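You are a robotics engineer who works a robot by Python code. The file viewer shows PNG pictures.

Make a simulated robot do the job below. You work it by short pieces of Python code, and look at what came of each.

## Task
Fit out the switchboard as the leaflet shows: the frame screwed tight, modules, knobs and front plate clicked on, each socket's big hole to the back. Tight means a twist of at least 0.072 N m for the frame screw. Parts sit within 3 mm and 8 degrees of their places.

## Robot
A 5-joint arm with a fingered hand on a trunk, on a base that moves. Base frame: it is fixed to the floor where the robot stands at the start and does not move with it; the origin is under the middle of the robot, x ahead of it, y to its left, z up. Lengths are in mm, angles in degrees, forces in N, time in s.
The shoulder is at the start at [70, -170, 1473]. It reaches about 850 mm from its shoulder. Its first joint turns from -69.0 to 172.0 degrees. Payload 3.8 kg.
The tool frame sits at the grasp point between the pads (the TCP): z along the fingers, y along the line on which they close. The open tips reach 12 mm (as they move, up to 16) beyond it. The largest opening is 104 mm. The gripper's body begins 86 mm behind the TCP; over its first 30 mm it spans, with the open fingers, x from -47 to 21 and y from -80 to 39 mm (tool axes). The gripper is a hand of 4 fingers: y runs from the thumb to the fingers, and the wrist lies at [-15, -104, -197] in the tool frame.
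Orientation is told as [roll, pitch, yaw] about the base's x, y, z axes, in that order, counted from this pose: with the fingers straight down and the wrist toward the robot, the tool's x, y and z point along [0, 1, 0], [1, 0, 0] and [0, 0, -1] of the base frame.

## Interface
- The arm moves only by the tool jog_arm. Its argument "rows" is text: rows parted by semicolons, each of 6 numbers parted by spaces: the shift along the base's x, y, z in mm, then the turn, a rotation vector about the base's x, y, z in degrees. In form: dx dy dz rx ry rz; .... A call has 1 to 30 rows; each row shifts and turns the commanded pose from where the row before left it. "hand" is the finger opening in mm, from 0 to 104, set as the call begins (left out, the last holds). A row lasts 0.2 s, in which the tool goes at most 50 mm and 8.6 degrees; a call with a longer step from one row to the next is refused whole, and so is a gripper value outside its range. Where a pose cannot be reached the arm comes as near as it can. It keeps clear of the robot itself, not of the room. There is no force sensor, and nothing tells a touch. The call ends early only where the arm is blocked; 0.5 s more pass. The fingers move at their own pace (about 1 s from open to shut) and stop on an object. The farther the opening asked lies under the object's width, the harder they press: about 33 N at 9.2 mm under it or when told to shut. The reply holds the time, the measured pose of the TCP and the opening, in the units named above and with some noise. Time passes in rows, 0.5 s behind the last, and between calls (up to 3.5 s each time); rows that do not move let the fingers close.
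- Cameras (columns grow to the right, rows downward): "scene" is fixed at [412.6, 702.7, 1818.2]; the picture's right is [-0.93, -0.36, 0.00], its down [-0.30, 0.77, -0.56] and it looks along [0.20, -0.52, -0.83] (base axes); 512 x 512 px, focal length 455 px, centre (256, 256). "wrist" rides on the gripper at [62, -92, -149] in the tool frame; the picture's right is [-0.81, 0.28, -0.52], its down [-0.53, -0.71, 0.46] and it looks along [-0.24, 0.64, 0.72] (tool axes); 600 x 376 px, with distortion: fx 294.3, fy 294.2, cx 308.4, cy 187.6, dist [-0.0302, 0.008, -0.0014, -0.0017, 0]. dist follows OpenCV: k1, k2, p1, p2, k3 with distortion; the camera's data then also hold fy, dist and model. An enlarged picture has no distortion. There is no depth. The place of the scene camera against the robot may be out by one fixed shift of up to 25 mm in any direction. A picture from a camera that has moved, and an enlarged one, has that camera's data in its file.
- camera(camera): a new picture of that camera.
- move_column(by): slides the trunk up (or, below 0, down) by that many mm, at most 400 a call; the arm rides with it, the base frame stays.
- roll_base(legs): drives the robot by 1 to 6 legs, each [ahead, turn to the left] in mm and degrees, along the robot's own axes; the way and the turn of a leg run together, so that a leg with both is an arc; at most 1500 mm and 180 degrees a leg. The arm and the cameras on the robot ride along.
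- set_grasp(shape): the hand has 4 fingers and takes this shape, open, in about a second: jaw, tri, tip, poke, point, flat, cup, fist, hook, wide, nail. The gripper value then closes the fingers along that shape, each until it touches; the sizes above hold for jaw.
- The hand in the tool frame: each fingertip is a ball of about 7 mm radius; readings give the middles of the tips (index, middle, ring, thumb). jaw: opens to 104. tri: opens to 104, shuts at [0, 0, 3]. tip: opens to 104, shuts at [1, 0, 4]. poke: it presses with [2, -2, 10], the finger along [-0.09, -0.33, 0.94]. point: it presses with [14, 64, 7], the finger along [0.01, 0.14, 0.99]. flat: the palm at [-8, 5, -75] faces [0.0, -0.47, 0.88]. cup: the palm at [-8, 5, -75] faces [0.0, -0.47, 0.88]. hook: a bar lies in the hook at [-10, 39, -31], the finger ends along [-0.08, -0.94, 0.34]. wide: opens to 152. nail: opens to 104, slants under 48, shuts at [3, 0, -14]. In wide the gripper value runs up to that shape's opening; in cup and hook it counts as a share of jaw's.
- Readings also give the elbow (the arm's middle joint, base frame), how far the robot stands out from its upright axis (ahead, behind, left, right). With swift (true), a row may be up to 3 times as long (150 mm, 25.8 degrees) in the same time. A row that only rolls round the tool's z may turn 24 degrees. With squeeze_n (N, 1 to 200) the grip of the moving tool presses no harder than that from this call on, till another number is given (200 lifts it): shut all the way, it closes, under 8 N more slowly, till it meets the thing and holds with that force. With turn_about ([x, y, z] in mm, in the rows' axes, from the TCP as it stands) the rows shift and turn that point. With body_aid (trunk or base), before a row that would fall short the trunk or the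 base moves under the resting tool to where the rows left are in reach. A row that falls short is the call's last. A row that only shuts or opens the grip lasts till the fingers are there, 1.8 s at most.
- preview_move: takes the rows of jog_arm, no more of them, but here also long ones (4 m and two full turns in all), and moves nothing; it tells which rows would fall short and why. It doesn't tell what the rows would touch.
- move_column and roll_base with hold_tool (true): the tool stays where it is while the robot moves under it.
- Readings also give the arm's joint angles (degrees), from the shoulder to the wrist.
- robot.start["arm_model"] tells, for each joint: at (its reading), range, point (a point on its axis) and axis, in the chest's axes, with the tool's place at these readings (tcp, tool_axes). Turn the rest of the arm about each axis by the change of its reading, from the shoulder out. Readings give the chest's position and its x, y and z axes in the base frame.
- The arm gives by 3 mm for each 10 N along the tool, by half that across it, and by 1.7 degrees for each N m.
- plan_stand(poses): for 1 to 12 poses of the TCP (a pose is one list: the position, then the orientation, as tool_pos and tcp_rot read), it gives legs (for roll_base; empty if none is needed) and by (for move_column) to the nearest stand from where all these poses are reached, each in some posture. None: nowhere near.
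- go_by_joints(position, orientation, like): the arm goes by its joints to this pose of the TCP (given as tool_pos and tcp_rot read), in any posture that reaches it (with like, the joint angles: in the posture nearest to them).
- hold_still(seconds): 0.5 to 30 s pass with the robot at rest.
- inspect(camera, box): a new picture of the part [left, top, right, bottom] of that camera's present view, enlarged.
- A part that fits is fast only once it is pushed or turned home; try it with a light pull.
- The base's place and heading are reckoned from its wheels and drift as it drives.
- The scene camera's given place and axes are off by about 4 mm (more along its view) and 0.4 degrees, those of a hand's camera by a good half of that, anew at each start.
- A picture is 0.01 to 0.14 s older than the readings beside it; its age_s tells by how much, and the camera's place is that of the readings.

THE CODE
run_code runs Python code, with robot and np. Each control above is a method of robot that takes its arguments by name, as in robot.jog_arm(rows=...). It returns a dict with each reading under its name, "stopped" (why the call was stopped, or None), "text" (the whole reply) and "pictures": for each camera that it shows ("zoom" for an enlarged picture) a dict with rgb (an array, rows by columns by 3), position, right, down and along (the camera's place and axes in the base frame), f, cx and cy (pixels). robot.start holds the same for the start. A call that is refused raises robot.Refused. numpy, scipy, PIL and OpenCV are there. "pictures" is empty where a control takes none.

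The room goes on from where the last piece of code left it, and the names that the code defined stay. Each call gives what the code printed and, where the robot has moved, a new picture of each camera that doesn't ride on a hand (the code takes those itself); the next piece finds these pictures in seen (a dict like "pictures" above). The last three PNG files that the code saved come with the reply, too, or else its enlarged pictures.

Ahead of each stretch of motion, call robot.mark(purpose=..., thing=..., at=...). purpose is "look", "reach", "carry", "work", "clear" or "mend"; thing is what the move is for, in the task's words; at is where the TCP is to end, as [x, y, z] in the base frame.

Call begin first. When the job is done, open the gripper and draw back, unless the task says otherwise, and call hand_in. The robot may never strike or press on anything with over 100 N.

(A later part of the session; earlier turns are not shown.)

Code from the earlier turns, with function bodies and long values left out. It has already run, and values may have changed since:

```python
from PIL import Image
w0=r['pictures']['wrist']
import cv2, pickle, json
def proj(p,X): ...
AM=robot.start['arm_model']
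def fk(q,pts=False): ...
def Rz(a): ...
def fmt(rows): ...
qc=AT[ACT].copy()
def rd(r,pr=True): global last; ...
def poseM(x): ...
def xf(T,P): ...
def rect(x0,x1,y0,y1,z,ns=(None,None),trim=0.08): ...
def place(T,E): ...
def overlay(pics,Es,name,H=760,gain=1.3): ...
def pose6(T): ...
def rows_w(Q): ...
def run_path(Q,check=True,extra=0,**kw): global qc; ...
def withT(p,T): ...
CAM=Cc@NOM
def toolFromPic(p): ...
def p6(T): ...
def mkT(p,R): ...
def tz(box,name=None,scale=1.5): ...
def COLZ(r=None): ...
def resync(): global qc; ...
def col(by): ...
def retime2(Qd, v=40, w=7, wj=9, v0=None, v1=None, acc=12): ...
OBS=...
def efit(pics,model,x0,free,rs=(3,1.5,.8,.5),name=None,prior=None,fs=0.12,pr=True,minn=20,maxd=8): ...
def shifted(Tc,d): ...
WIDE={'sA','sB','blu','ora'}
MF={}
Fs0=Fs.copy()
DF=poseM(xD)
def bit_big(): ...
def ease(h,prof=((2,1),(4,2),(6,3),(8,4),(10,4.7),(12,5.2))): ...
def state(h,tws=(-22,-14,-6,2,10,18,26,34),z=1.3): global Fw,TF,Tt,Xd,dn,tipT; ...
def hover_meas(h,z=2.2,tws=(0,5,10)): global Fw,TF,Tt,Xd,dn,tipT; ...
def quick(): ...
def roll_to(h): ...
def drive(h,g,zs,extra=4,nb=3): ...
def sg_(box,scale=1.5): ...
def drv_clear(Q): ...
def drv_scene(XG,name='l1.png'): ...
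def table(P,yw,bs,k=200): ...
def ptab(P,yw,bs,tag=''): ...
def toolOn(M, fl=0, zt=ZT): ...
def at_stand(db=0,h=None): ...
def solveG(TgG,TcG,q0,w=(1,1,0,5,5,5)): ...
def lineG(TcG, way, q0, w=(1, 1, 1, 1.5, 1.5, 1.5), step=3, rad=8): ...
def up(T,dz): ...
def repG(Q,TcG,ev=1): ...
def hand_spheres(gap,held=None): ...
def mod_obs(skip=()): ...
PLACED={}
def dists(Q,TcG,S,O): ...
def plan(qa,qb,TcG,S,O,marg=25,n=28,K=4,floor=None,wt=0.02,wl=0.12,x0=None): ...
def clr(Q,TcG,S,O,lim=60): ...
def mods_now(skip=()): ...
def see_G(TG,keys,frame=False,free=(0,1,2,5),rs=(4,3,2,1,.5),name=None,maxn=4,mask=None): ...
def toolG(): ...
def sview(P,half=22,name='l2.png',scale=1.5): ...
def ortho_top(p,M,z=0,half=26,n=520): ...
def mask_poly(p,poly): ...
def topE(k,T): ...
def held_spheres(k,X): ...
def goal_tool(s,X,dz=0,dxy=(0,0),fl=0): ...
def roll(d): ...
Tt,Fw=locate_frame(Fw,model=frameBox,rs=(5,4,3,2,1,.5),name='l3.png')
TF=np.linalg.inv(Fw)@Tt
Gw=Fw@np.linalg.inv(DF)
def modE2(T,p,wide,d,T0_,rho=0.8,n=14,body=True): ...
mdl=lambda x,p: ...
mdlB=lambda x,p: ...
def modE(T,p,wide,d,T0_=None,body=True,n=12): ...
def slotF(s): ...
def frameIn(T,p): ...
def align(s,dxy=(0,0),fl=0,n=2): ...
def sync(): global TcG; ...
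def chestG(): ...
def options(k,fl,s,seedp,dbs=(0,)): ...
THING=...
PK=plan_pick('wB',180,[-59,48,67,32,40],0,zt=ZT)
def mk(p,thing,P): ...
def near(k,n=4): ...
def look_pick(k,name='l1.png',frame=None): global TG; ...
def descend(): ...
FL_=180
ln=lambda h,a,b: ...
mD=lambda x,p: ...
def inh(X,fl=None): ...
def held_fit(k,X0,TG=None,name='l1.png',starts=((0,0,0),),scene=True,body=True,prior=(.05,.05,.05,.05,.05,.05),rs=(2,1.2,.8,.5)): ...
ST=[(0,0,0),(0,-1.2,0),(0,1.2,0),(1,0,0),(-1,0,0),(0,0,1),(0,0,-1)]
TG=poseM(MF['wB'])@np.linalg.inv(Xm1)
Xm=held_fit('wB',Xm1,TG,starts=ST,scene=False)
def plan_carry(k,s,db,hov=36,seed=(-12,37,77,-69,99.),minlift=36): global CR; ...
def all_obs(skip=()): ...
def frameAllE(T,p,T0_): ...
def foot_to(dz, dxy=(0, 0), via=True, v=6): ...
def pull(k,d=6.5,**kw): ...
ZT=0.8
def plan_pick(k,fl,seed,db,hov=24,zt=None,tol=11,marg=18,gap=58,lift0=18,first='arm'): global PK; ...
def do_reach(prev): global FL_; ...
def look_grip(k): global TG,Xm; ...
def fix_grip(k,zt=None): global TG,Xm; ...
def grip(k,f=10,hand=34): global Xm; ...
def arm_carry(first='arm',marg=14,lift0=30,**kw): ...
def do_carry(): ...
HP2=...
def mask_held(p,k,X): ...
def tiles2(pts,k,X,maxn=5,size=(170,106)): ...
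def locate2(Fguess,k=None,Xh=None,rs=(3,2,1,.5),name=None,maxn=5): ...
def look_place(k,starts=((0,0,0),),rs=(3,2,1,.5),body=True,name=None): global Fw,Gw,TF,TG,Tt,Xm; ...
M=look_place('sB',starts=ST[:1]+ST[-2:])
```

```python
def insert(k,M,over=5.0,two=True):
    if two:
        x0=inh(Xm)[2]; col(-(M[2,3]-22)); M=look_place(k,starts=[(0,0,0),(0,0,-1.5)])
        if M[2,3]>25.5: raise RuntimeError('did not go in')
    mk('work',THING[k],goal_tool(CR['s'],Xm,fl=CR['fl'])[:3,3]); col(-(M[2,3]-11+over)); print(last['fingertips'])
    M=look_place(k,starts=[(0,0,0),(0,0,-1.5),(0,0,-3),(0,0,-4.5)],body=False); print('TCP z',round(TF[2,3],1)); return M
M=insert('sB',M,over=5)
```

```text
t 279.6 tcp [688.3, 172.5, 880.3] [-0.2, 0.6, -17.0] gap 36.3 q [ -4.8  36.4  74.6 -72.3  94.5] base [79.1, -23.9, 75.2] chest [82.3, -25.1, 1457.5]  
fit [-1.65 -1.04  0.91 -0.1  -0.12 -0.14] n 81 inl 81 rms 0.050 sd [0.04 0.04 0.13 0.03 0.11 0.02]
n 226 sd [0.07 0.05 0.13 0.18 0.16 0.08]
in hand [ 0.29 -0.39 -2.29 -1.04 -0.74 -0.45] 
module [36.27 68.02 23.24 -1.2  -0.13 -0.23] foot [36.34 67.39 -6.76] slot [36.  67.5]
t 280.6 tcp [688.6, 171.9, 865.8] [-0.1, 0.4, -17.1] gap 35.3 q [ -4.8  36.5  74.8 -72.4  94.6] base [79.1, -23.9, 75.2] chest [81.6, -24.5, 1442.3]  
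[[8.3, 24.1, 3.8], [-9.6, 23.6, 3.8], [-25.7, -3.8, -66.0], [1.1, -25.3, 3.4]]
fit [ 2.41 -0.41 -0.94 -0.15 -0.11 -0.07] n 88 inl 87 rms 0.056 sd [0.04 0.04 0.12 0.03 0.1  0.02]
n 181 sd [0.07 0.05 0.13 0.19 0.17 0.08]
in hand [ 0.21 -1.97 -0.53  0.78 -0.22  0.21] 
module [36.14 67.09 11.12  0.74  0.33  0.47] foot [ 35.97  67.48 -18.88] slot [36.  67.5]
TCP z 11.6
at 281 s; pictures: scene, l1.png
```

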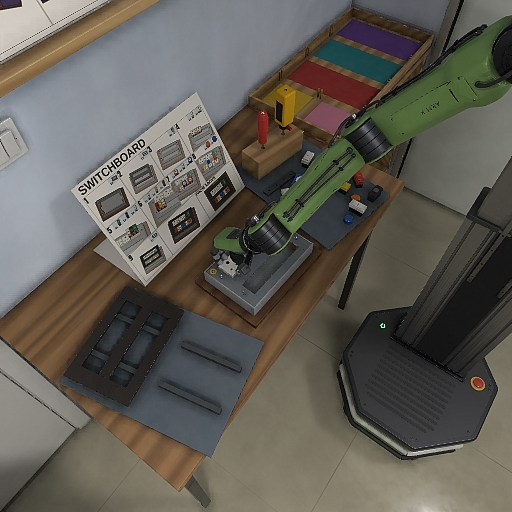

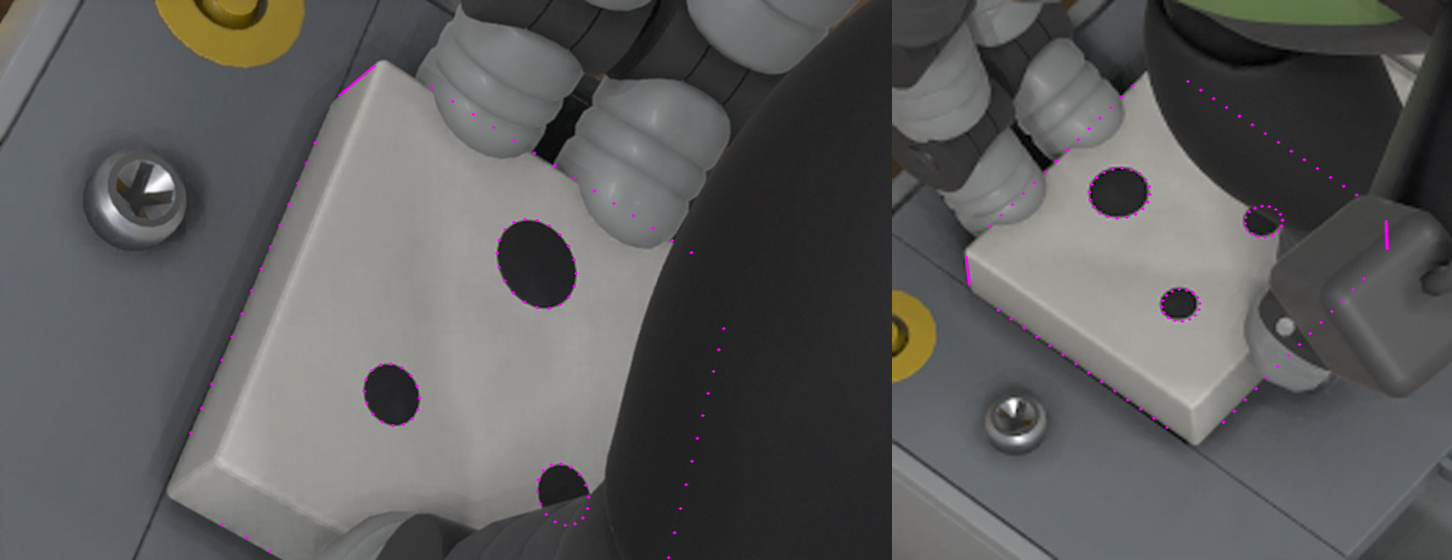

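```python
M=pull('sB',7.5); PLACED['sB']=slotF('B1')
options('wC',180,'B4',[-58,54,41,56,47],(-140,-100,-60,-30,0))
options('blk',180,'B5',[-49,40,99,-14,44],(-320,-280,-240,-200))
options('grn',0,'B6',[-30,45,80,-60,110],(-200,-160,-130))
```

```text
t 281.6 tcp [688.0, 172.0, 867.5] [-0.3, 0.4, -17.1] gap 34.6 q [ -5.1  36.7  75.6 -73.1  94.7] base [79.1, -23.9, 75.2] chest [83.1, -23.8, 1442.5]  
   cmd [687.71 173.06 868.37  -0.32   0.32 -16.83] dq [ 0.06 -0.01 -0.28  0.1   0.17]
fit [-0.73  1.33  0.57  0.07 -0.18 -0.09] n 88 inl 88 rms 0.056 sd [0.04 0.04 0.12 0.03 0.1  0.02]
n 170 sd [0.09 0.06 0.15 0.22 0.21 0.1 ]
in hand [ 0.1  -1.46 -2.09  0.88 -1.01  0.17] 
module [35.98 67.21 10.64  0.54 -0.55  0.43] foot [ 36.26  67.49 -19.36] slot [36.  67.5]
hand rose 1.1 module slid in hand 1.6 cap top 10.6
-140 pick [-57.  56.  46.  50.  49.] h 1382 m 9  | place [ -0.  37.  79. -80.  92.] h 1400 m 34 
-100 pick [-57.  54.  40.  56.  46.] h 1379 m 8  | place [ -7.  37.  79. -75.  96.] h 1431 m 39 
-60 pick [-58.  52.  34.  63.  44.] h 1369 m 8  | place [-13.  38.  80. -71. 100.] h 1453 m 44 
-30 pick [-58.  50.  28.  69.  43.] h 1357 m 8  | place [-18.  38.  81. -68. 103.] h 1464 m 46 
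0 pick [-58.  49.  22.  75.  42.] h 1340 m 8  | place [-23.  39.  82. -66. 106.] h 1472 m 43 
-320 pick [-49.  43. 102. -18.  47.] h 1418 m 16  | place [  33.   40.   86. -113.   72.] h 1146 m 1 NO
-280 pick [-48.  35.  92.  -9.  40.] h 1462 m 18  | place [  25.   40.   84. -106.   76.] h 1204 m 9 NO
-240 pick [-47.  31.  82.   0.  35.] h 1497 m 19  | place [ 15.  38.  81. -95.  83.] h 1294 m 20 
-200 pick [-46.  27.  73.   9.  32.] h 1523 m 20  | place [  7.  37.  79. -86.  88.] h 1359 m 28 
-200 pick [-38.  42.  82. -56. 119.] h 1461 m 28  | place [  2.  37.  79. -83.  91.] h 1384 m 32 
-160 pick [-47.  46.  88. -55. 126.] h 1444 m 18  | place [ -4.  37.  79. -77.  95.] h 1419 m 37 
-130 pick [-57.  51.  94. -54. 135.] h 1418 m 9  | place [ -9.  37.  80. -74.  98.] h 1439 m 41
at 282 s; pictures: scene, l1.png
```

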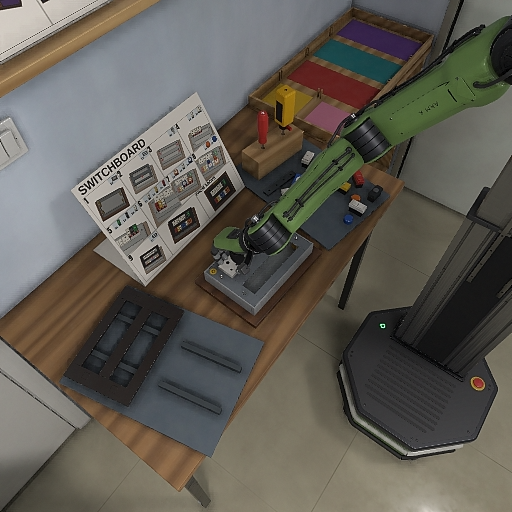

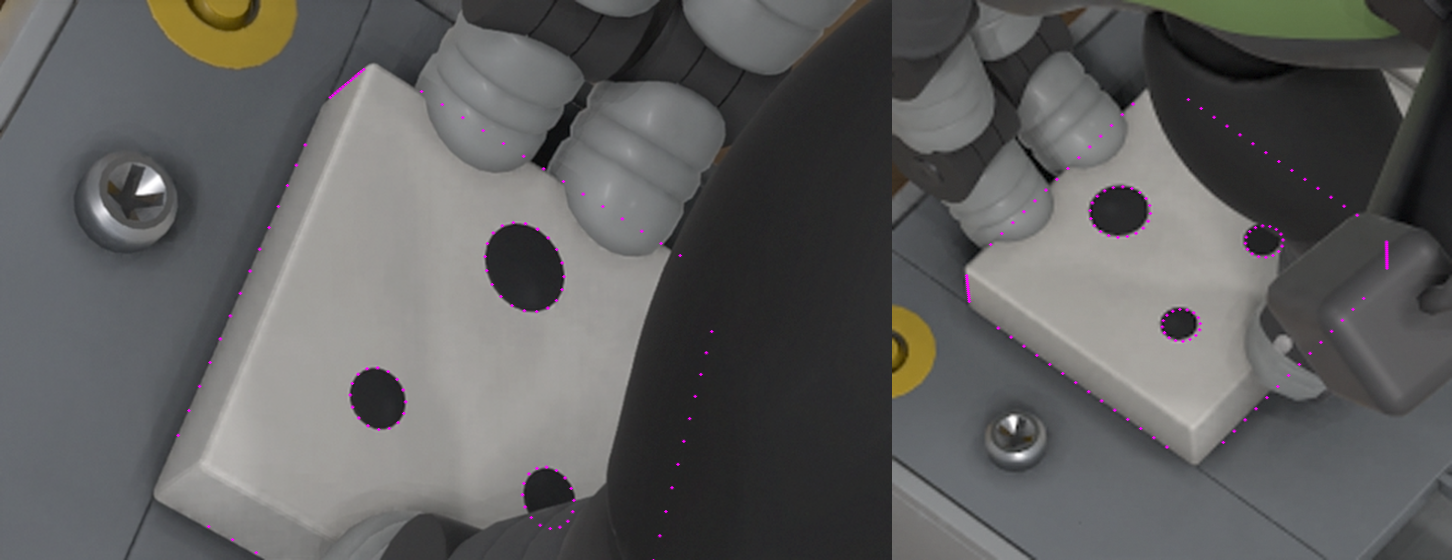

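```python
import inspect as _i
p=robot.camera(camera='scene')['pictures']['scene']; Image.fromarray(p['rgb']).resize((1024,1024),Image.LANCZOS).save('a.png')
w=robot.camera(camera='wrist')['pictures']['wrist']; Image.fromarray(w['rgb']).resize((1200,752),Image.LANCZOS).save('b.png')
options('wC',180,'B4',[-58,54,41,56,47],(-60,-80,-100,-120,-140,-160))
print(COLZ())
```

```text
-60 pick [-58.  52.  34.  63.  44.] h 1369 m 8  | place [-13.  38.  80. -71. 100.] h 1453 m 44 
-80 pick [-57.  53.  37.  59.  45.] h 1375 m 8  | place [-10.  37.  79. -73.  98.] h 1443 m 42 
-100 pick [-57.  54.  40.  56.  46.] h 1379 m 8  | place [ -7.  37.  79. -75.  96.] h 1431 m 39 
-120 pick [-57.  55.  43.  53.  48.] h 1381 m 8  | place [ -3.  37.  79. -77.  94.] h 1417 m 37 
-140 pick [-57.  56.  46.  50.  49.] h 1382 m 9  | place [ -0.  37.  79. -80.  92.] h 1400 m 34 
-160 pick [-57.  58.  49.  47.  50.] h 1382 m 9  | place [  3.  37.  79. -83.  90.] h 1380 m 32 
1441.0
at 282 s; pictures: a.png, b.png
```

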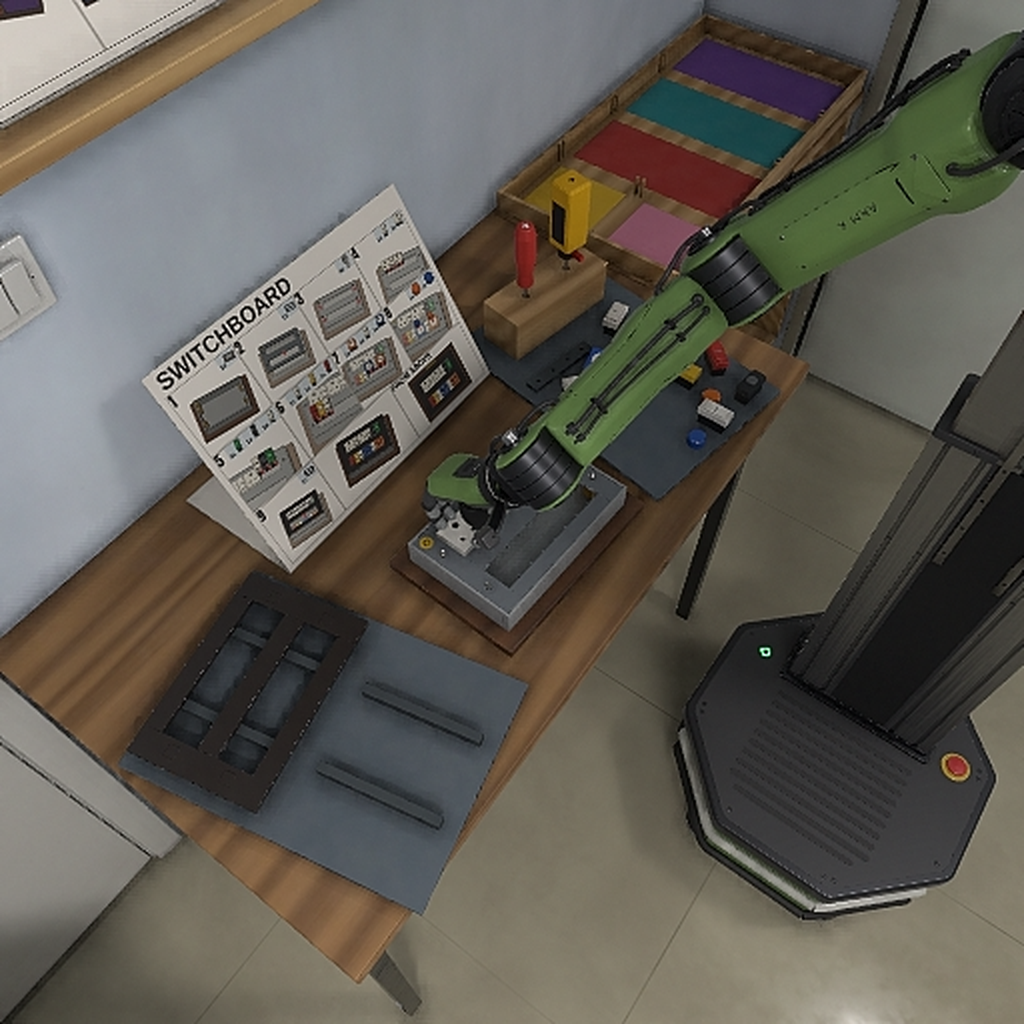

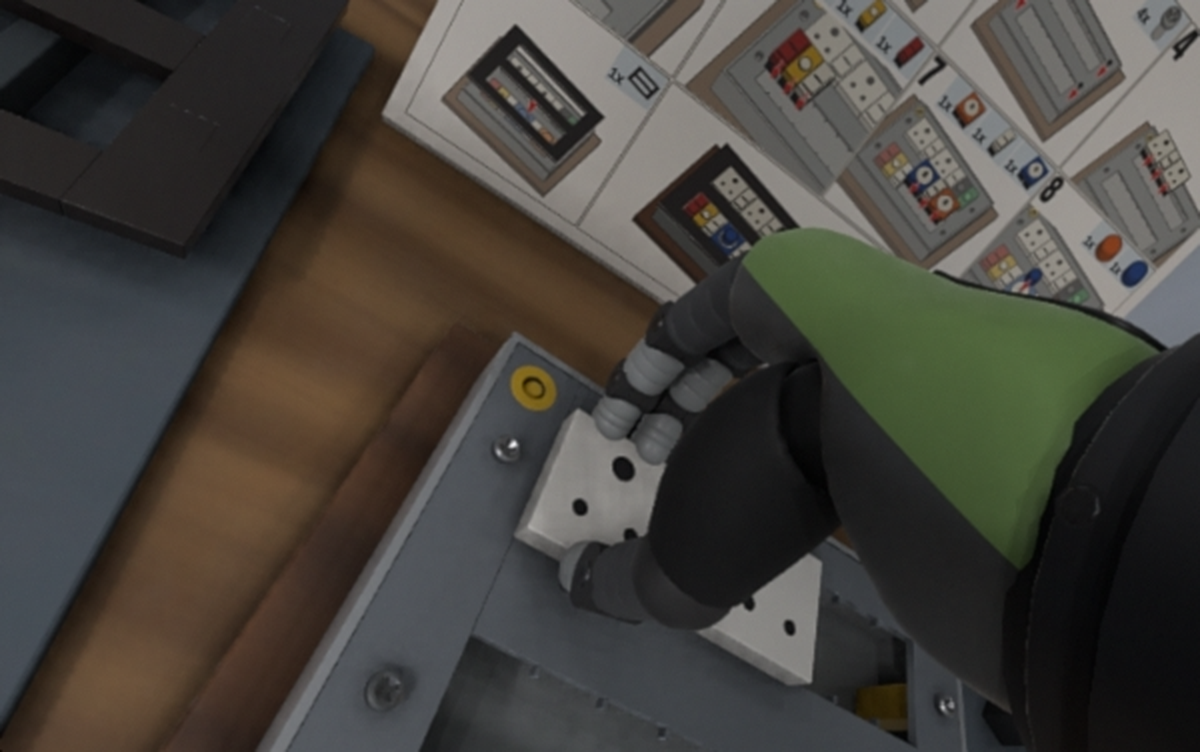

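```python
P=plan_pick('wC',180,[-58,54,41,56,47],-140,first='arm')
print()
P2=plan_pick('wC',180,[-58,54,41,56,47],-140,first='roll')
```

```text
[ -6.  38.  80. -77.  96.] [32. 62. 31.] [-0.4 -0.8 -2.8]
[-16.  42.  88. -66.  88.] [28. 61. 44.] [ 0.3 -3.3 16.1]
[-28.  50.  90. -45.  82.] [37. 43. 48.] [-0.8 -5.9 38. ]
[-39.  58.  86. -21.  78.] [46. 11. 45.] [-1.3 -5.  59.3]
[-45.  61.  79.  -1.  73.] [ 52. -22.  41.] [ 0.2 -3.8 73.9]
[-47.  61.  72.  15.  67.] [ 59. -56.  39.] [ 1.5 -4.1 83.3]
[-51.  62.  63.  30.  62.] [  71. -108.   43.] [ 2.8 -3.8 91.5]
[-56.  61.  54.  45.  57.] [  85. -178.   53.] [ 3.8 -2.4 97.7]
[-59.  59.  45.  56.  52.] [  98. -254.   66.] [  3.6  -0.5 100.5]
[-59.  59.  45.  56.  52.] [  98. -254.   66.] [  3.6  -0.5 100.5]
{'yellow': 25, 'box': 14, 'psA': 17, 'pwB': 17, 'psB': 12}
roll {'yellow': 1}
dh -58.3 ideal -58.3 pick [-57.  56.  46.  50.  49.] hover [-59.  59.  45.  56.  52.] [  97.37 -393.98    7.28    3.59   -0.51  100.51] grasp [  95.86 -393.86  -14.93    0.02   -0.     98.56]

[ -6.  38.  80. -77.  96.] [ 31. -78.  31.] [-0.4 -0.8 -2.8]
[-16.  43.  86. -62.  89.] [ 39. -83.  41.] [ 0.8 -4.  16.4]
[-27.  49.  89. -44.  83.] [  36. -103.   38.] [ 0.3 -5.2 36.9]
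[-38.  55.  86. -22.  78.] [  41. -134.   35.] [-0.5 -4.6 56.6]
[-46.  62.  80.  -2.  73.] [  55. -168.   42.] [-1.3 -2.7 74.2]
[-52.  65.  73.  16.  65.] [  64. -224.   42.] [-0.8  0.2 88.3]
[-58.  63.  65.  32.  57.] [  64. -305.   38.] [ 1.6  2.  97.3]
[-61.  60.  55.  45.  52.] [  73. -370.   46.] [  3.4   1.5 100.7]
[-59.  59.  45.  56.  52.] [  97. -394.   66.] [  3.6  -0.5 100.5]
[-59.  59.  45.  56.  52.] [  97. -394.   66.] [  3.6  -0.5 100.5]
{'yellow': 7, 'box': 14}
roll {'box': 14, 'psA': 9, 'pwB': 8, 'psB': 11}
dh -58.3 ideal -58.3 pick [-57.  56.  46.  50.  49.] hover [-59.  59.  45.  56.  52.] [  97.37 -393.98    7.28    3.59   -0.51  100.51] grasp [  95.86 -393.86  -14.93    0.02   -0.     98.56]
at 282 s; pictures: none, as the robot has not moved
```

```python
S=hand_spheres(58); O=all_obs(); T0=chestG()
for db in (-60,-100,-140,-180):
    Tp=PK['Tp']; q,e=solveG(Tp,shifted(T0,db),PK['qp']); Tc=up(shifted(T0,db),e[2])
    for dz in (0,24,60,90):
        print(db,dz,end=' '); clr([q],up(Tc,dz),S,O,30)
```

```text
-60 0 {'table': 1, 'ora': -12}
-60 24 {'table': 25, 'ora': 2}
-60 60 {}
-60 90 {}
-100 0 {'leaf2': -20, 'table': 16}
-100 24 {'leaf2': -20}
-100 60 {'leaf2': -20}
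-100 90 {'leaf2': -20}
-140 0 {'table': 2, 'ora': 14}
-140 24 {'table': 26, 'ora': 27}
-140 60 {}
-140 90 {}
-180 0 {'table': 2, 'ora': 15}
-180 24 {'table': 26, 'ora': 29}
-180 60 {}
-180 90 {}
at 282 s; pictures: none, as the robot has not moved
```

```python
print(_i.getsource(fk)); print(robot.start['arm_model']); 
import linecache
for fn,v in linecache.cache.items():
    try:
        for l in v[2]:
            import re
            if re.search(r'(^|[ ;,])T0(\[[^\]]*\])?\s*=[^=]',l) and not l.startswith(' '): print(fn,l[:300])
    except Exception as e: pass
```

```text
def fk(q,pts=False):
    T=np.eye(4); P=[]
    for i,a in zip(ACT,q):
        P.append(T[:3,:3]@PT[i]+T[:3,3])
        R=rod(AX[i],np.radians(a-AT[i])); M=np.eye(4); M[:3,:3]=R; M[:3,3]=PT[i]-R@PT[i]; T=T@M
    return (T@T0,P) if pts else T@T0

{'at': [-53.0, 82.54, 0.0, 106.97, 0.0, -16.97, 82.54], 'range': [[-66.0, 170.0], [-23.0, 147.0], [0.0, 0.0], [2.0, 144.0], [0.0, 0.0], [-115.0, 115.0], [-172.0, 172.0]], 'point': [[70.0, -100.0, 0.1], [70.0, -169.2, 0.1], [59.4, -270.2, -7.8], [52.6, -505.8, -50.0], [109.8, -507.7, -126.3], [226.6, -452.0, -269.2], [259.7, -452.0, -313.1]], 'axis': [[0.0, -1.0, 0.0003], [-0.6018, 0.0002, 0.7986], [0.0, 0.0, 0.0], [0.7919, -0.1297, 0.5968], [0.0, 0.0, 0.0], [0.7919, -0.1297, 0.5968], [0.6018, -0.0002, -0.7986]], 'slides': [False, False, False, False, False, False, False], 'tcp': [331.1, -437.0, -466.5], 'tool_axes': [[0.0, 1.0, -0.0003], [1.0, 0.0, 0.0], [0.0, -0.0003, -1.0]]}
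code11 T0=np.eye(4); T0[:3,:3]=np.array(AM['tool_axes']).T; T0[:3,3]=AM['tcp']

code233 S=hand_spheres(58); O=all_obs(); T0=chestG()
at 282 s; pictures: none, as the robot has not moved
```

```python
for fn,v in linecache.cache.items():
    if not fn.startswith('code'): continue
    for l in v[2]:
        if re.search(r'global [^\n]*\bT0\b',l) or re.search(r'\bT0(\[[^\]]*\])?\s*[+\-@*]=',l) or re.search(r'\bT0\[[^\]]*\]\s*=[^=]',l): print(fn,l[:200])
T0=np.eye(4); T0[:3,:3]=np.array(AM['tool_axes']).T; T0[:3,3]=AM['tcp']
Tc0=chestG(); q_,e_=solveG(PK['Tp'],shifted(Tc0,-140),np.array([-58,54,41,56,47.])); print(q_-PK['qp'],e_[2]-PK['dh'])
S=hand_spheres(58); O=all_obs()
for db in (-60,-100,-140,-180):
    q_,e_=solveG(PK['Tp'],shifted(Tc0,db),PK['qp']); Tc_=up(shifted(Tc0,db),e_[2])
    for dz in (0,24,60,90):
        print(db,dz,end=' '); clr([q_],up(Tc_,dz),S,O,30)
```

```text
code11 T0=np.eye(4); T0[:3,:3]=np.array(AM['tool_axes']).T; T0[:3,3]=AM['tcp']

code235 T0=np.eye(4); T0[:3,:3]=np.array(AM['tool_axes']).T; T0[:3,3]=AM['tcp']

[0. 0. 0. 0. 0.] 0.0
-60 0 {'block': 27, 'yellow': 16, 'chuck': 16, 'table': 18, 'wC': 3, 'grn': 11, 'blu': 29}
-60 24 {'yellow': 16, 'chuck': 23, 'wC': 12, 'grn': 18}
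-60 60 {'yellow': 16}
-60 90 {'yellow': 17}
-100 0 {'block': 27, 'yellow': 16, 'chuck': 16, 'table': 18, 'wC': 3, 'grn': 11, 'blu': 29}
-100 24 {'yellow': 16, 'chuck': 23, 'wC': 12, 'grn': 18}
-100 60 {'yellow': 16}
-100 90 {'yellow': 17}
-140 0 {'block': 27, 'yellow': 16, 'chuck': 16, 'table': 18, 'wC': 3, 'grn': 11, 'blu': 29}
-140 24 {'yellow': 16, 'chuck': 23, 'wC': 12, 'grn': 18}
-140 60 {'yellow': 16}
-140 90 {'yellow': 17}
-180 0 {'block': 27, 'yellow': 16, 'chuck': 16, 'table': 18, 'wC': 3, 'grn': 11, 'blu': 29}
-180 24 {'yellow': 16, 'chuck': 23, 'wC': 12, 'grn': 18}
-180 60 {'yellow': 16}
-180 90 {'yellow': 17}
at 282 s; pictures: none, as the robot has not moved
```

```python
src=_i.getsource(plan_pick).replace("first='arm'):","first='arm',off=(0,0)):").replace("lineG(TcP,[Tp,up(Tp,hov)],q)","lineG(TcP,[Tp,mkT(np.array([off[0],off[1],hov],float),np.eye(3))@Tp],q)")
linecache.cache['pp2']=(len(src),None,src.splitlines(True),'pp2'); exec(compile(src,'pp2','exec'))
P=plan_pick('wC',180,[-58,54,41,56,47],-140,first='arm',off=(-20,0),hov=28)
clr([PK['qh']],up(shifted(chestG(),-140),PK['dh']),hand_spheres(58),all_obs(),30)
```

```text
[ -6.  38.  80. -77.  96.] [32. 62. 31.] [-0.4 -0.8 -2.8]
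[-14.  42.  87. -66.  89.] [27. 67. 43.] [ 1.3 -2.9 13.8]
[-25.  48.  91. -51.  84.] [32. 51. 48.] [ 0.5 -5.5 32.3]
[-35.  55.  89. -31.  80.] [40. 23. 46.] [-1.2 -5.4 51.2]
[-42.  60.  84. -12.  75.] [44. -6. 43.] [-1.2 -3.8 67.4]
[-48.  63.  78.   6.  69.] [ 48. -40.  42.] [-0.1 -2.7 81.3]
[-53.  64.  70.  25.  62.] [ 57. -96.  46.] [ 1.9 -1.6 93.5]
[-58.  64.  59.  42.  57.] [  70. -170.   55.] [  4.6  -0.9 100.6]
[-61.  60.  48.  57.  52.] [  80. -254.   68.] [  6.6  -1.  102.1]
[-61.  60.  48.  57.  52.] [  80. -254.   68.] [  6.6  -1.  102.1]
{'box': 14, 'psA': 17, 'pwB': 17, 'psB': 12}
roll {'yellow': 7}
dh -58.3 ideal -58.3 pick [-57.  56.  46.  50.  49.] hover [-61.  60.  48.  57.  52.] [  78.48 -394.08    9.67    6.6    -0.99  102.13] grasp [  95.86 -393.86  -14.93    0.02   -0.     98.56]
{'yellow': 17, 'wC': 11, 'grn': 11, 'ora': 29}
at 282 s; pictures: none, as the robot has not moved
```

```python
def plan_pick(k,fl,seed,db,hov=24,zt=None,tol=11,marg=18,gap=58,lift0=18,first='arm',off=(0,0),pre=0):
    global PK
    zt=ZT if zt is None else zt; resync(); Tc=chestG(); Tp=toolOn(poseM(MF[k]),fl,zt); q,e=solveG(Tp,shifted(Tc,db),np.array(seed,float)); assert np.abs(e[[0,1,3,4,5]]).max()<.05
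    dh=min(e[2],1486-COLZ()); dh=0 if abs(dh)<tol and not pre else dh; TcP=up(shifted(Tc,db),dh); Qv=lineG(TcP,[Tp,mkT(np.array([off[0],off[1],hov],float),np.eye(3))@Tp],q); qh=Qv[-1]
    pre=min(max(dh,pre),1486-COLZ()); TcU=up(Tc,pre); S=hand_spheres(gap); O=all_obs(); Qa=lineG(TcU,[up(TcU@fk(qc),lift0-pre)],qc,step=2) if pre<lift0-2 else np.array([qc])
    Ta=TcU if first=='arm' else shifted(TcU,db); Qb=plan(Qa[-1],qh,Ta,S,O,marg=marg); repG(Qb,Ta,10); clr(Qb,Ta,S,O,30)
    if db:
        D={}
        for b in np.linspace(0,db,25):
            for j,v in dists([qh if first=='arm' else Qa[-1]],shifted(TcU,b),S,O).items(): D[j]=min(D.get(j,1e9),v[0])
        print('roll',{j:int(v) for j,v in D.items() if v<30})
    D={}
    for z in np.linspace(pre,dh,8):
        for j,v in dists([qh],up(shifted(Tc,db),z),S,O).items(): D[j]=min(D.get(j,1e9),v[0])
    print('down',{j:int(v) for j,v in D.items() if v<30})
    PK=dict(k=k,fl=fl,db=db,dh=dh,pre=pre,post=dh-pre,qh=qh,qp=q,Tp=Tp,zt=zt,Qa=Qa,Qb=Qb,gap=gap,first=first); print('pre',round(pre,1),'post',round(dh-pre,1),'ideal',round(e[2],1),'pick',q.round(0),'hover',qh.round(0),pose6(TcP@fk(qh)),'grasp',pose6(TcP@fk(lineG(TcP,[Tp],qh)[-1]))); return PK
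def do_reach(prev):
    global FL_
    P=PK; mk('clear',prev,TG[:3,3]+[0,0,max(20,P['pre'])]); qs=qc.copy()
    if P['pre']>0 or (P['db'] and P['first']!='arm'):
        if len(P['Qa'])>1: run_path(np.vstack([[qs],retime2(P['Qa'],v=10,v0=5,v1=6)]),hand=P['gap'])
        else: rd(robot.jog_arm(rows='0 0 0 0 0 0',hand=P['gap']))
        if P['pre']>0: col(P['pre'])
        mk('reach',THING[P['k']],P['Tp'][:3,3])
        if P['db'] and P['first']!='arm': roll(P['db'])
        run_path(retime2(P['Qb'],v=40,w=8,v0=14,v1=8))
    else:
        rd(robot.jog_arm(rows='0 0 0 0 0 0',hand=P['gap'])); mk('reach',THING[P['k']],P['Tp'][:3,3])
        run_path(retime2(np.vstack([P['Qa'],P['Qb'][1:]]),v=40,w=8,v0=8,v1=8))
    if P['db'] and P['first']=='arm':
        roll(P['db'])
        if P['post']>-.5: rd(robot.hold_still(seconds=0.5),False)
    if P['post']<=-.5: col(P['post'])
    FL_=P['fl']
P=plan_pick('wC',180,[-58,54,41,56,47],-140,first='arm',pre=30)
```

```text
[ -5.  37.  76. -73.  95.] [33. 62. 44.] [-0.3  0.4 -2.7]
[-14.  40.  81. -59.  88.] [36. 56. 45.] [ 1.6 -1.9 15.3]
[-23.  45.  83. -43.  82.] [38. 41. 47.] [ 1.8 -4.2 33.3]
[-32.  50.  82. -25.  77.] [43. 17. 50.] [ 0.9 -5.3 50.4]
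[-39.  56.  79.  -8.  72.] [ 50. -14.  54.] [ 0.1 -4.9 66. ]
[-46.  60.  73.   9.  67.] [ 58. -54.  60.] [ 0.1 -3.7 80. ]
[-52.  62.  66.  26.  61.] [  69. -108.   68.] [ 1.2 -2.3 91.1]
[-56.  62.  56.  42.  56.] [  85. -176.   79.] [ 2.6 -1.3 97.8]
[-59.  59.  45.  56.  52.] [  98. -254.   96.] [  3.6  -0.5 100.5]
[-59.  59.  45.  56.  52.] [  98. -254.   96.] [  3.6  -0.5 100.5]
{'box': 26, 'psA': 21, 'pwB': 17, 'psB': 20}
roll {'yellow': 18}
down {'block': 28, 'yellow': 7, 'chuck': 16, 'wC': 11, 'grn': 17}
pre 30 post -88.3 ideal -58.3 pick [-57.  56.  46.  50.  49.] hover [-59.  59.  45.  56.  52.] [  97.37 -393.98    7.28    3.59   -0.51  100.51] grasp [  95.86 -393.86  -14.93    0.02   -0.     98.56]
at 282 s; pictures: none, as the robot has not moved
```

```python
def boxE(o):
    c,h,yw=o; T=mkT(np.array(c,float),Rz(yw)); return place(T,np.vstack([rect(-h[0],h[0],-h[1],h[1],z,(14,14)) for z in(-h[2],h[2])]))
p=sview(np.array([170,-380,80.]),half=48,name=None,scale=1.5)
overlay([p],[place(Fs0,np.vstack([boxE(OBS['yellow']),boxE(OBS['red']),boxE(OBS['block']),boxE(all_obs()['wC'])]))],'a.png',H=900)
```

```text
at 282 s; pictures: a.png
```

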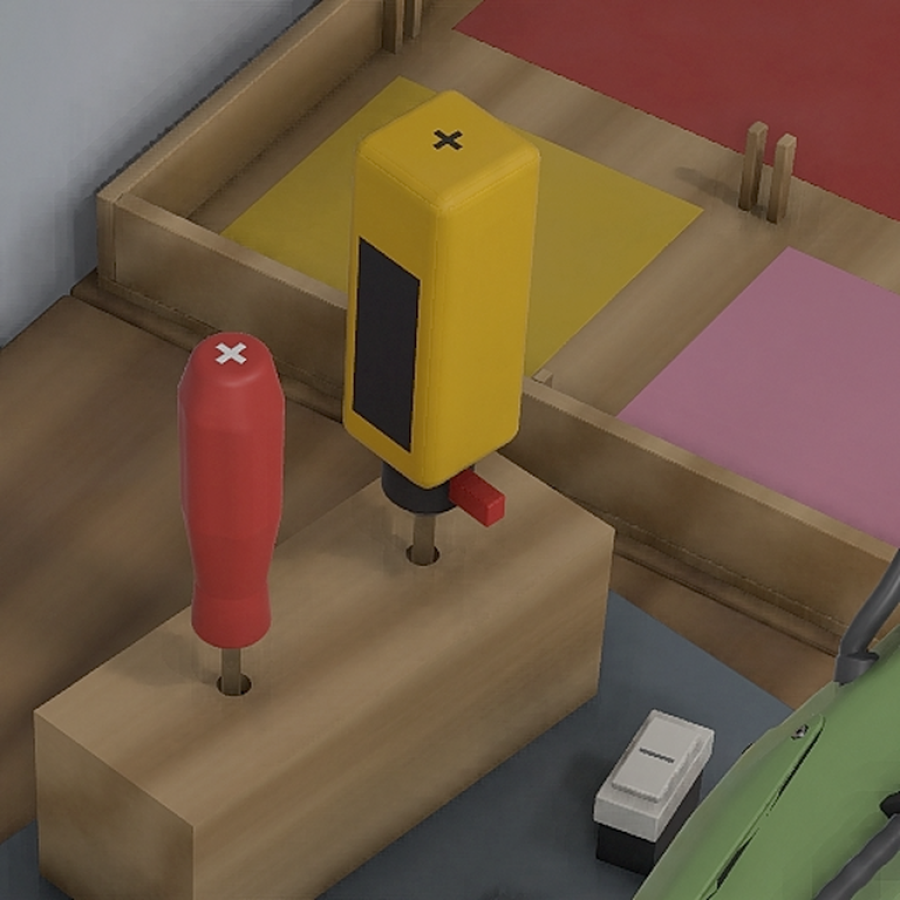

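```python
overlay([p],[np.vstack([boxE(OBS['yellow']),boxE(OBS['red']),boxE(OBS['block']),boxE(all_obs()['wC'])])],'a.png',H=900)
```

```text
at 282 s; pictures: a.png
```

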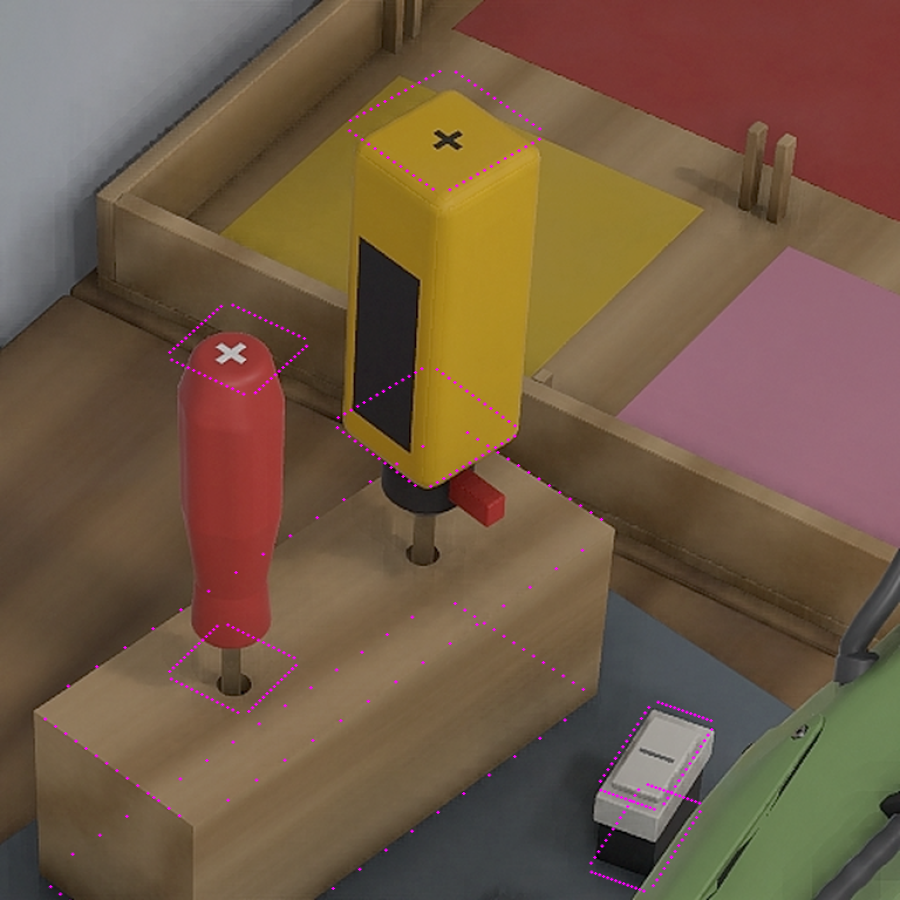

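```python
P=plan_pick('wC',180,[-58,54,41,56,47],-140,first='arm',pre=30,hov=14)
post=PK['post']; PK['post']=0; do_reach('second socket'); PK['post']=post
TG=toolG(); print(pose6(TG))
w=robot.camera(camera='wrist')['pictures']['wrist']; Image.fromarray(w['rgb']).resize((1200,752),Image.LANCZOS).save('b.png')
look_pick('wC')
```

```text
[ -5.  37.  76. -73.  95.] [33. 62. 44.] [-0.3  0.4 -2.7]
[-14.  40.  81. -59.  88.] [36. 56. 45.] [ 1.6 -1.8 15.1]
[-23.  45.  83. -43.  82.] [38. 41. 47.] [ 1.8 -4.1 32.8]
[-32.  50.  82. -26.  77.] [42. 17. 49.] [ 0.9 -5.2 49.6]
[-39.  55.  79.  -9.  72.] [ 49. -15.  52.] [-0.  -4.8 65. ]
[-46.  59.  73.   8.  67.] [ 58. -55.  56.] [-0.1 -3.6 78.6]
[-51.  61.  66.  25.  61.] [  69. -109.   63.] [ 0.8 -2.2 89.7]
[-55.  61.  56.  40.  56.] [  84. -177.   73.] [ 1.8 -1.1 96.5]
[-58.  58.  46.  53.  51.] [  98. -254.   86.] [ 2.1 -0.2 99.7]
[-58.  58.  46.  53.  51.] [  98. -254.   86.] [ 2.1 -0.2 99.7]
{'box': 26, 'psA': 21, 'pwB': 17, 'psB': 21}
roll {'yellow': 16}
down {'block': 29, 'yellow': 11, 'chuck': 16, 'wC': 5, 'grn': 12}
pre 30 post -88.3 ideal -58.3 pick [-57.  56.  46.  50.  49.] hover [-58.  58.  46.  53.  51.] [  96.73 -393.91   -2.      2.12   -0.22   99.72] grasp [  95.86 -393.86  -14.93    0.02   -0.     98.56]
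t 283.2 tcp [687.4, 171.8, 867.8] [-0.2, 0.3, -17.2] gap 57.4 q [ -5.1  36.7  75.7 -73.2  94.7] base [79.1, -23.9, 75.2] chest [82.6, -24.1, 1442.6]  
t 284.3 tcp [689.0, 171.1, 897.3] [-0.4, 0.1, -17.1] gap 57.4 q [ -5.4  36.9  76.5 -73.8  94.9] base [79.1, -23.9, 75.2] chest [83.8, -24.6, 1469.2]  
Traceback (most recent call last):
  File "code240", line 2, in <module>
    post=PK['post']; PK['post']=0; do_reach('second socket'); PK['post']=post
                                   ~~~~~~~~^^^^^^^^^^^^^^^^^
  File "code237", line 26, in do_reach
    run_path(retime2(P['Qb'],v=40,w=8,v0=14,v1=8))
    ~~~~~~~~^^^^^^^^^^^^^^^^^^^^^^^^^^^^^^^^^^^^^^
  File "code23", line 19, in run_path
    if not pv.startswith('every row'): raise RuntimeError(pv)
                                       ^^^^^^^^^^^^^^^^^^^^^^
RuntimeError: would fall short: row 14, 15, 16, 17, 19 (row 14: the arm can't take that pose from this posture; short by 37.0 mm and 5.0 degrees; no clear posture reaches the last pose from here; with body_aid the robot looks for a place from which the rows are in reach)
fingertips at the last pose, as now bent (base frame): [[667.0, -114.0, 938.0], [684.0, -116.0, 937.0], [699.0, -160.0, 995.0], [670.0, -188.0, 938.0]]
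at 284 s; pictures: scene
```

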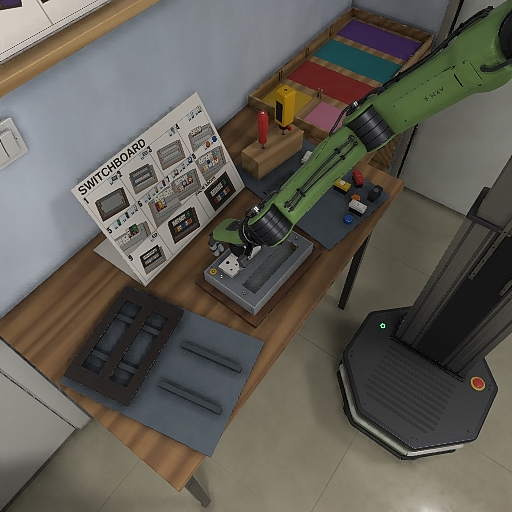

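```python
Qr=retime2(PK['Qb'],v=40,w=8,v0=14,v1=8); print(Qr.round(0)); print(rows_w(Qr).round(1))
Qf=retime2(PK['Qb'],v=25,w=5,v0=14,v1=8); print(len(Qf)); print(robot.preview_move(rows=fmt(rows_w(Qf[:31])))['text'])
```

```text
[[ -5.  37.  76. -73.  95.]
 [ -7.  37.  77. -70.  93.]
 [-10.  38.  78. -66.  91.]
 [-14.  40.  81. -60.  88.]
 [-18.  42.  82. -53.  86.]
 [-22.  44.  83. -46.  83.]
 [-26.  46.  83. -38.  81.]
 [-30.  49.  83. -30.  78.]
 [-34.  51.  82. -22.  76.]
 [-37.  54.  80. -13.  73.]
 [-41.  56.  78.  -4.  71.]
 [-44.  58.  75.   5.  68.]
 [-48.  60.  71.  14.  65.]
 [-50.  61.  67.  23.  62.]
 [-53.  61.  62.  32.  59.]
 [-55.  61.  57.  39.  56.]
 [-57.  60.  53.  45.  54.]
 [-57.  59.  49.  49.  52.]
 [-58.  58.  47.  52.  51.]
 [-58.  58.  46.  53.  51.]]
[[  1.2  -1.3  -0.1   0.4  -0.5   3.3]
 [  0.9  -2.1   0.3   0.5  -0.8   5.7]
 [ -0.2  -3.2   0.8   0.6  -1.1   7.7]
 [ -0.9  -4.8   1.    0.4  -1.    7.8]
 [ -1.   -6.9   1.    0.2  -1.    7.9]
 [ -0.8  -9.2   0.9   0.   -0.8   7.9]
 [ -0.5 -11.7   0.9  -0.2  -0.7   7.9]
 [ -0.4 -14.2   1.1  -0.4  -0.4   7.9]
 [ -0.5 -16.7   1.5  -0.5  -0.2   7.9]
 [ -0.8 -19.1   2.   -0.6   0.1   7.6]
 [ -1.2 -22.    2.5  -0.6   0.4   7.2]
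 [ -1.4 -25.6   3.1  -0.6   0.6   6.6]
 [ -1.3 -30.3   3.8  -0.5   0.7   5.8]
 [ -1.  -36.3   4.7  -0.5   0.8   4.7]
 [ -1.  -37.8   5.1  -0.5   0.5   3.1]
 [ -1.5 -31.    4.6  -0.4   0.3   1.6]
 [ -1.8 -23.7   4.   -0.3   0.1   0.9]
 [ -1.7 -16.5   3.2  -0.2   0.1   0.5]
 [ -1.2  -9.9   2.2  -0.1   0.    0.3]]
27
would fall short: row 17, 20, 22, 23, 24, 25 (row 17: the arm can't take that pose from this posture; short by 20.0 mm and 5.0 degrees; no clear posture reaches the last pose from here; with body_aid the robot looks for a place from which the rows are in reach)
fingertips at the last pose, as now bent (base frame): [[667.0, -114.0, 938.0], [684.0, -116.0, 937.0], [699.0, -161.0, 995.0], [670.0, -188.0, 938.0]]
at 284 s; pictures: scene
```

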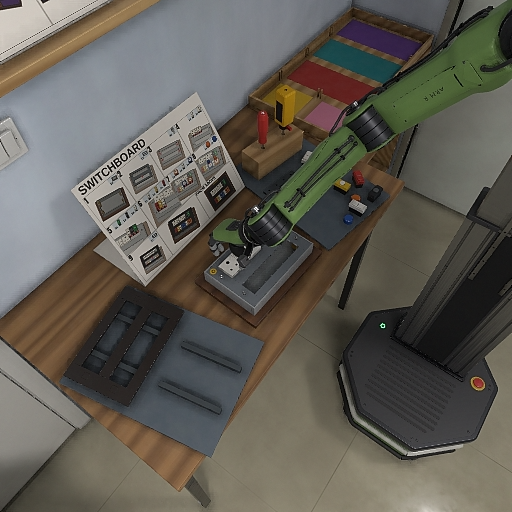

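```python
def probe(q,n=28):
    Q=np.linspace(qc,np.array(q,float),n+1); t=robot.preview_move(rows=fmt(rows_w(Q)))['text'].split('\n')[0]
    m=re.search(r'row (\d+)',t); return 'OK' if t.startswith('every') else 'fail at %s | %s'%(Q[int(m.group(1))].round(0),t[t.find('('):][:230])
resync()
for q in ([-58,58,46,53,51],[-57,54,40,56,46],[-50,61,67,23,62],[-50,70,67,23,62],[-50,50,67,23,62],[-45,61,67,23,62],[-40,61,67,23,62],[-50,61,80,23,62],[-50,61,55,23,62],[-50,61,67,0,62],[-49,40,99,-14,44],[-38,42,82,-56,119],[-53,29,88,-65,151]):
    print(q,probe(q))
```

```text
[-58, 58, 46, 53, 51] OK
[-57, 54, 40, 56, 46] OK
[-50, 61, 67, 23, 62] OK
[-50, 70, 67, 23, 62] OK
[-50, 50, 67, 23, 62] OK
[-45, 61, 67, 23, 62] OK
[-40, 61, 67, 23, 62] OK
[-50, 61, 80, 23, 62] OK
[-50, 61, 55, 23, 62] OK
[-50, 61, 67, 0, 62] OK
[-49, 40, 99, -14, 44] OK
[-38, 42, 82, -56, 119] OK
[-53, 29, 88, -65, 151] OK
at 284 s; pictures: scene
```

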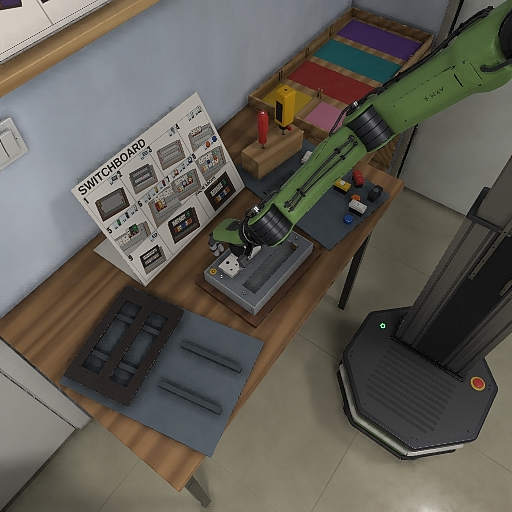

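```python
resync(); Tc_=chestG(); S=hand_spheres(58); O=all_obs(); qh=PK['qh']
def pv(Q): return robot.preview_move(rows=fmt(rows_w(Q[:31])))['text'].split('\n')[0][:200]
Qb=plan(qc,qh,Tc_,S,O,marg=18); Qr=retime2(Qb,v=40,w=8,v0=14,v1=8); print(len(Qr),pv(Qr))
Ql=np.linspace(qc,qh,81); repG(Ql,Tc_,10); clr(Ql,Tc_,S,O,40); Qr=retime2(Ql,v=40,w=8,v0=14,v1=8); print(len(Qr),pv(Qr))
```

```text
20 every row is in reach
[ -5.  37.  76. -74.  95.] [33. 61. 43.] [-0.3  0.2 -2.8]
[-12.  40.  73. -58.  89.] [61. 30. 18.] [-0.9 -1.4  9.4]
[-19.  42.  69. -42.  84.] [84. -6.  2.] [-2.1 -2.4 22. ]
[-25.  45.  65. -26.  78.] [100. -44.  -7.] [-3.4 -2.6 35. ]
[-32.  47.  61. -10.  73.] [111. -85.  -6.] [-4.3 -2.2 48.2]
[-38.  50.  57.   6.  67.] [ 115. -127.    2.] [-4.5 -1.2 61.4]
[-45.  53.  53.  22.  62.] [ 114. -171.   20.] [-3.5 -0.2 74.5]
[-52.  55.  49.  38.  56.] [ 108. -213.   47.] [-1.3  0.3 87.4]
[-58.  58.  46.  53.  51.] [  99. -255.   83.] [ 2.1 -0.2 99.7]
[-58.  58.  46.  53.  51.] [  99. -255.   83.] [ 2.1 -0.2 99.7]
{'yellow': 38, 'box': -20, 'leaf': 29, 'table': 24, 'wD': 35, 'psA': -14, 'pwB': -11, 'psB': 1}
18 every row is in reach
at 284 s; pictures: scene
```

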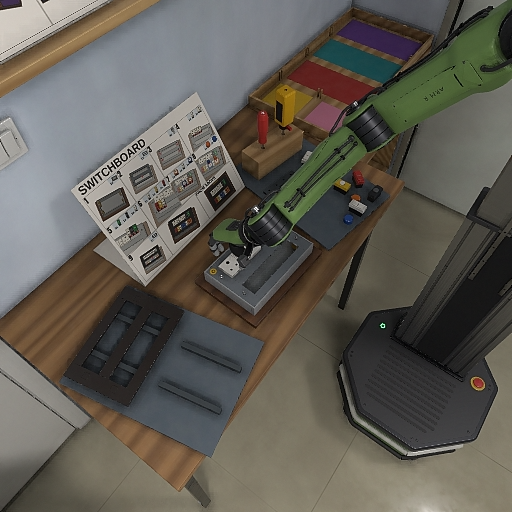

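```python
repG(Qb,Tc_,10); clr(Qb,Tc_,S,O,40)
mk('reach',THING['wC'],PK['Tp'][:3,3]); run_path(retime2(Qb,v=40,w=8,v0=14,v1=8)); roll(-140); FL_=180
TG=toolG(); print(pose6(TG))
w=robot.camera(camera='wrist')['pictures']['wrist']; Image.fromarray(w['rgb']).resize((1200,752),Image.LANCZOS).save('b.png')
look_pick('wC')
```

```text
[ -5.  37.  76. -74.  95.] [33. 61. 43.] [-0.3  0.2 -2.8]
[-15.  41.  82. -60.  88.] [36. 55. 45.] [ 1.5 -2.1 15.1]
[-24.  45.  84. -44.  82.] [38. 41. 47.] [ 1.7 -4.3 33. ]
[-32.  51.  83. -26.  77.] [43. 17. 49.] [ 0.8 -5.2 49.9]
[-39.  55.  79.  -9.  72.] [ 50. -14.  51.] [-0.1 -4.8 65.3]
[-46.  59.  74.   8.  67.] [ 58. -55.  55.] [-0.1 -3.5 79. ]
[-51.  61.  66.  25.  61.] [  69. -109.   61.] [ 0.9 -2.2 90. ]
[-55.  61.  57.  40.  56.] [  85. -177.   70.] [ 1.8 -1.1 96.7]
[-58.  58.  46.  53.  51.] [  99. -255.   83.] [ 2.1 -0.2 99.7]
[-58.  58.  46.  53.  51.] [  99. -255.   83.] [ 2.1 -0.2 99.7]
{'yellow': 38, 'box': 26, 'psA': 21, 'pwB': 17, 'psB': 20}
t 288.9 tcp [673.3, -150.6, 937.1] [2.3, -0.4, 85.4] gap 57.4 q [-58.3  58.1  45.6  53.8  50.9] base [79.1, -23.9, 75.2] chest [83.4, -24.9, 1468.7]  
   cmd [ 673.68 -151.04  936.74    1.98   -0.22   85.36] dq [-0.02  0.12 -0.03  0.35  0.21]
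t 290.7 tcp [637.2, -285.0, 937.9] [1.9, -0.5, 85.5] gap 57.4 q [-58.2  57.9  45.8  53.2  50.4] base [42.5, -161.5, 75.1] chest [45.9, -162.0, 1473.0]  
[  95.19 -394.65   83.9     1.96   -0.4    99.8 ]
fit [-1.35 -0.89  0.88  0.    0.    0.18] n 633 inl 522 rms 0.108 sd [0.01 0.02 0.05 0.01]
['wC', 'grn', 'ora', 'blu', 'yel'] read [  95.19 -394.65   83.9     1.96   -0.4    99.8 ] 
seen [  96.54 -393.77   83.02    1.96   -0.4    99.62] 
goal [  95.85 -393.86  -14.93    0.      0.     98.55]
at 291 s; pictures: scene, b.png, l1.png
```

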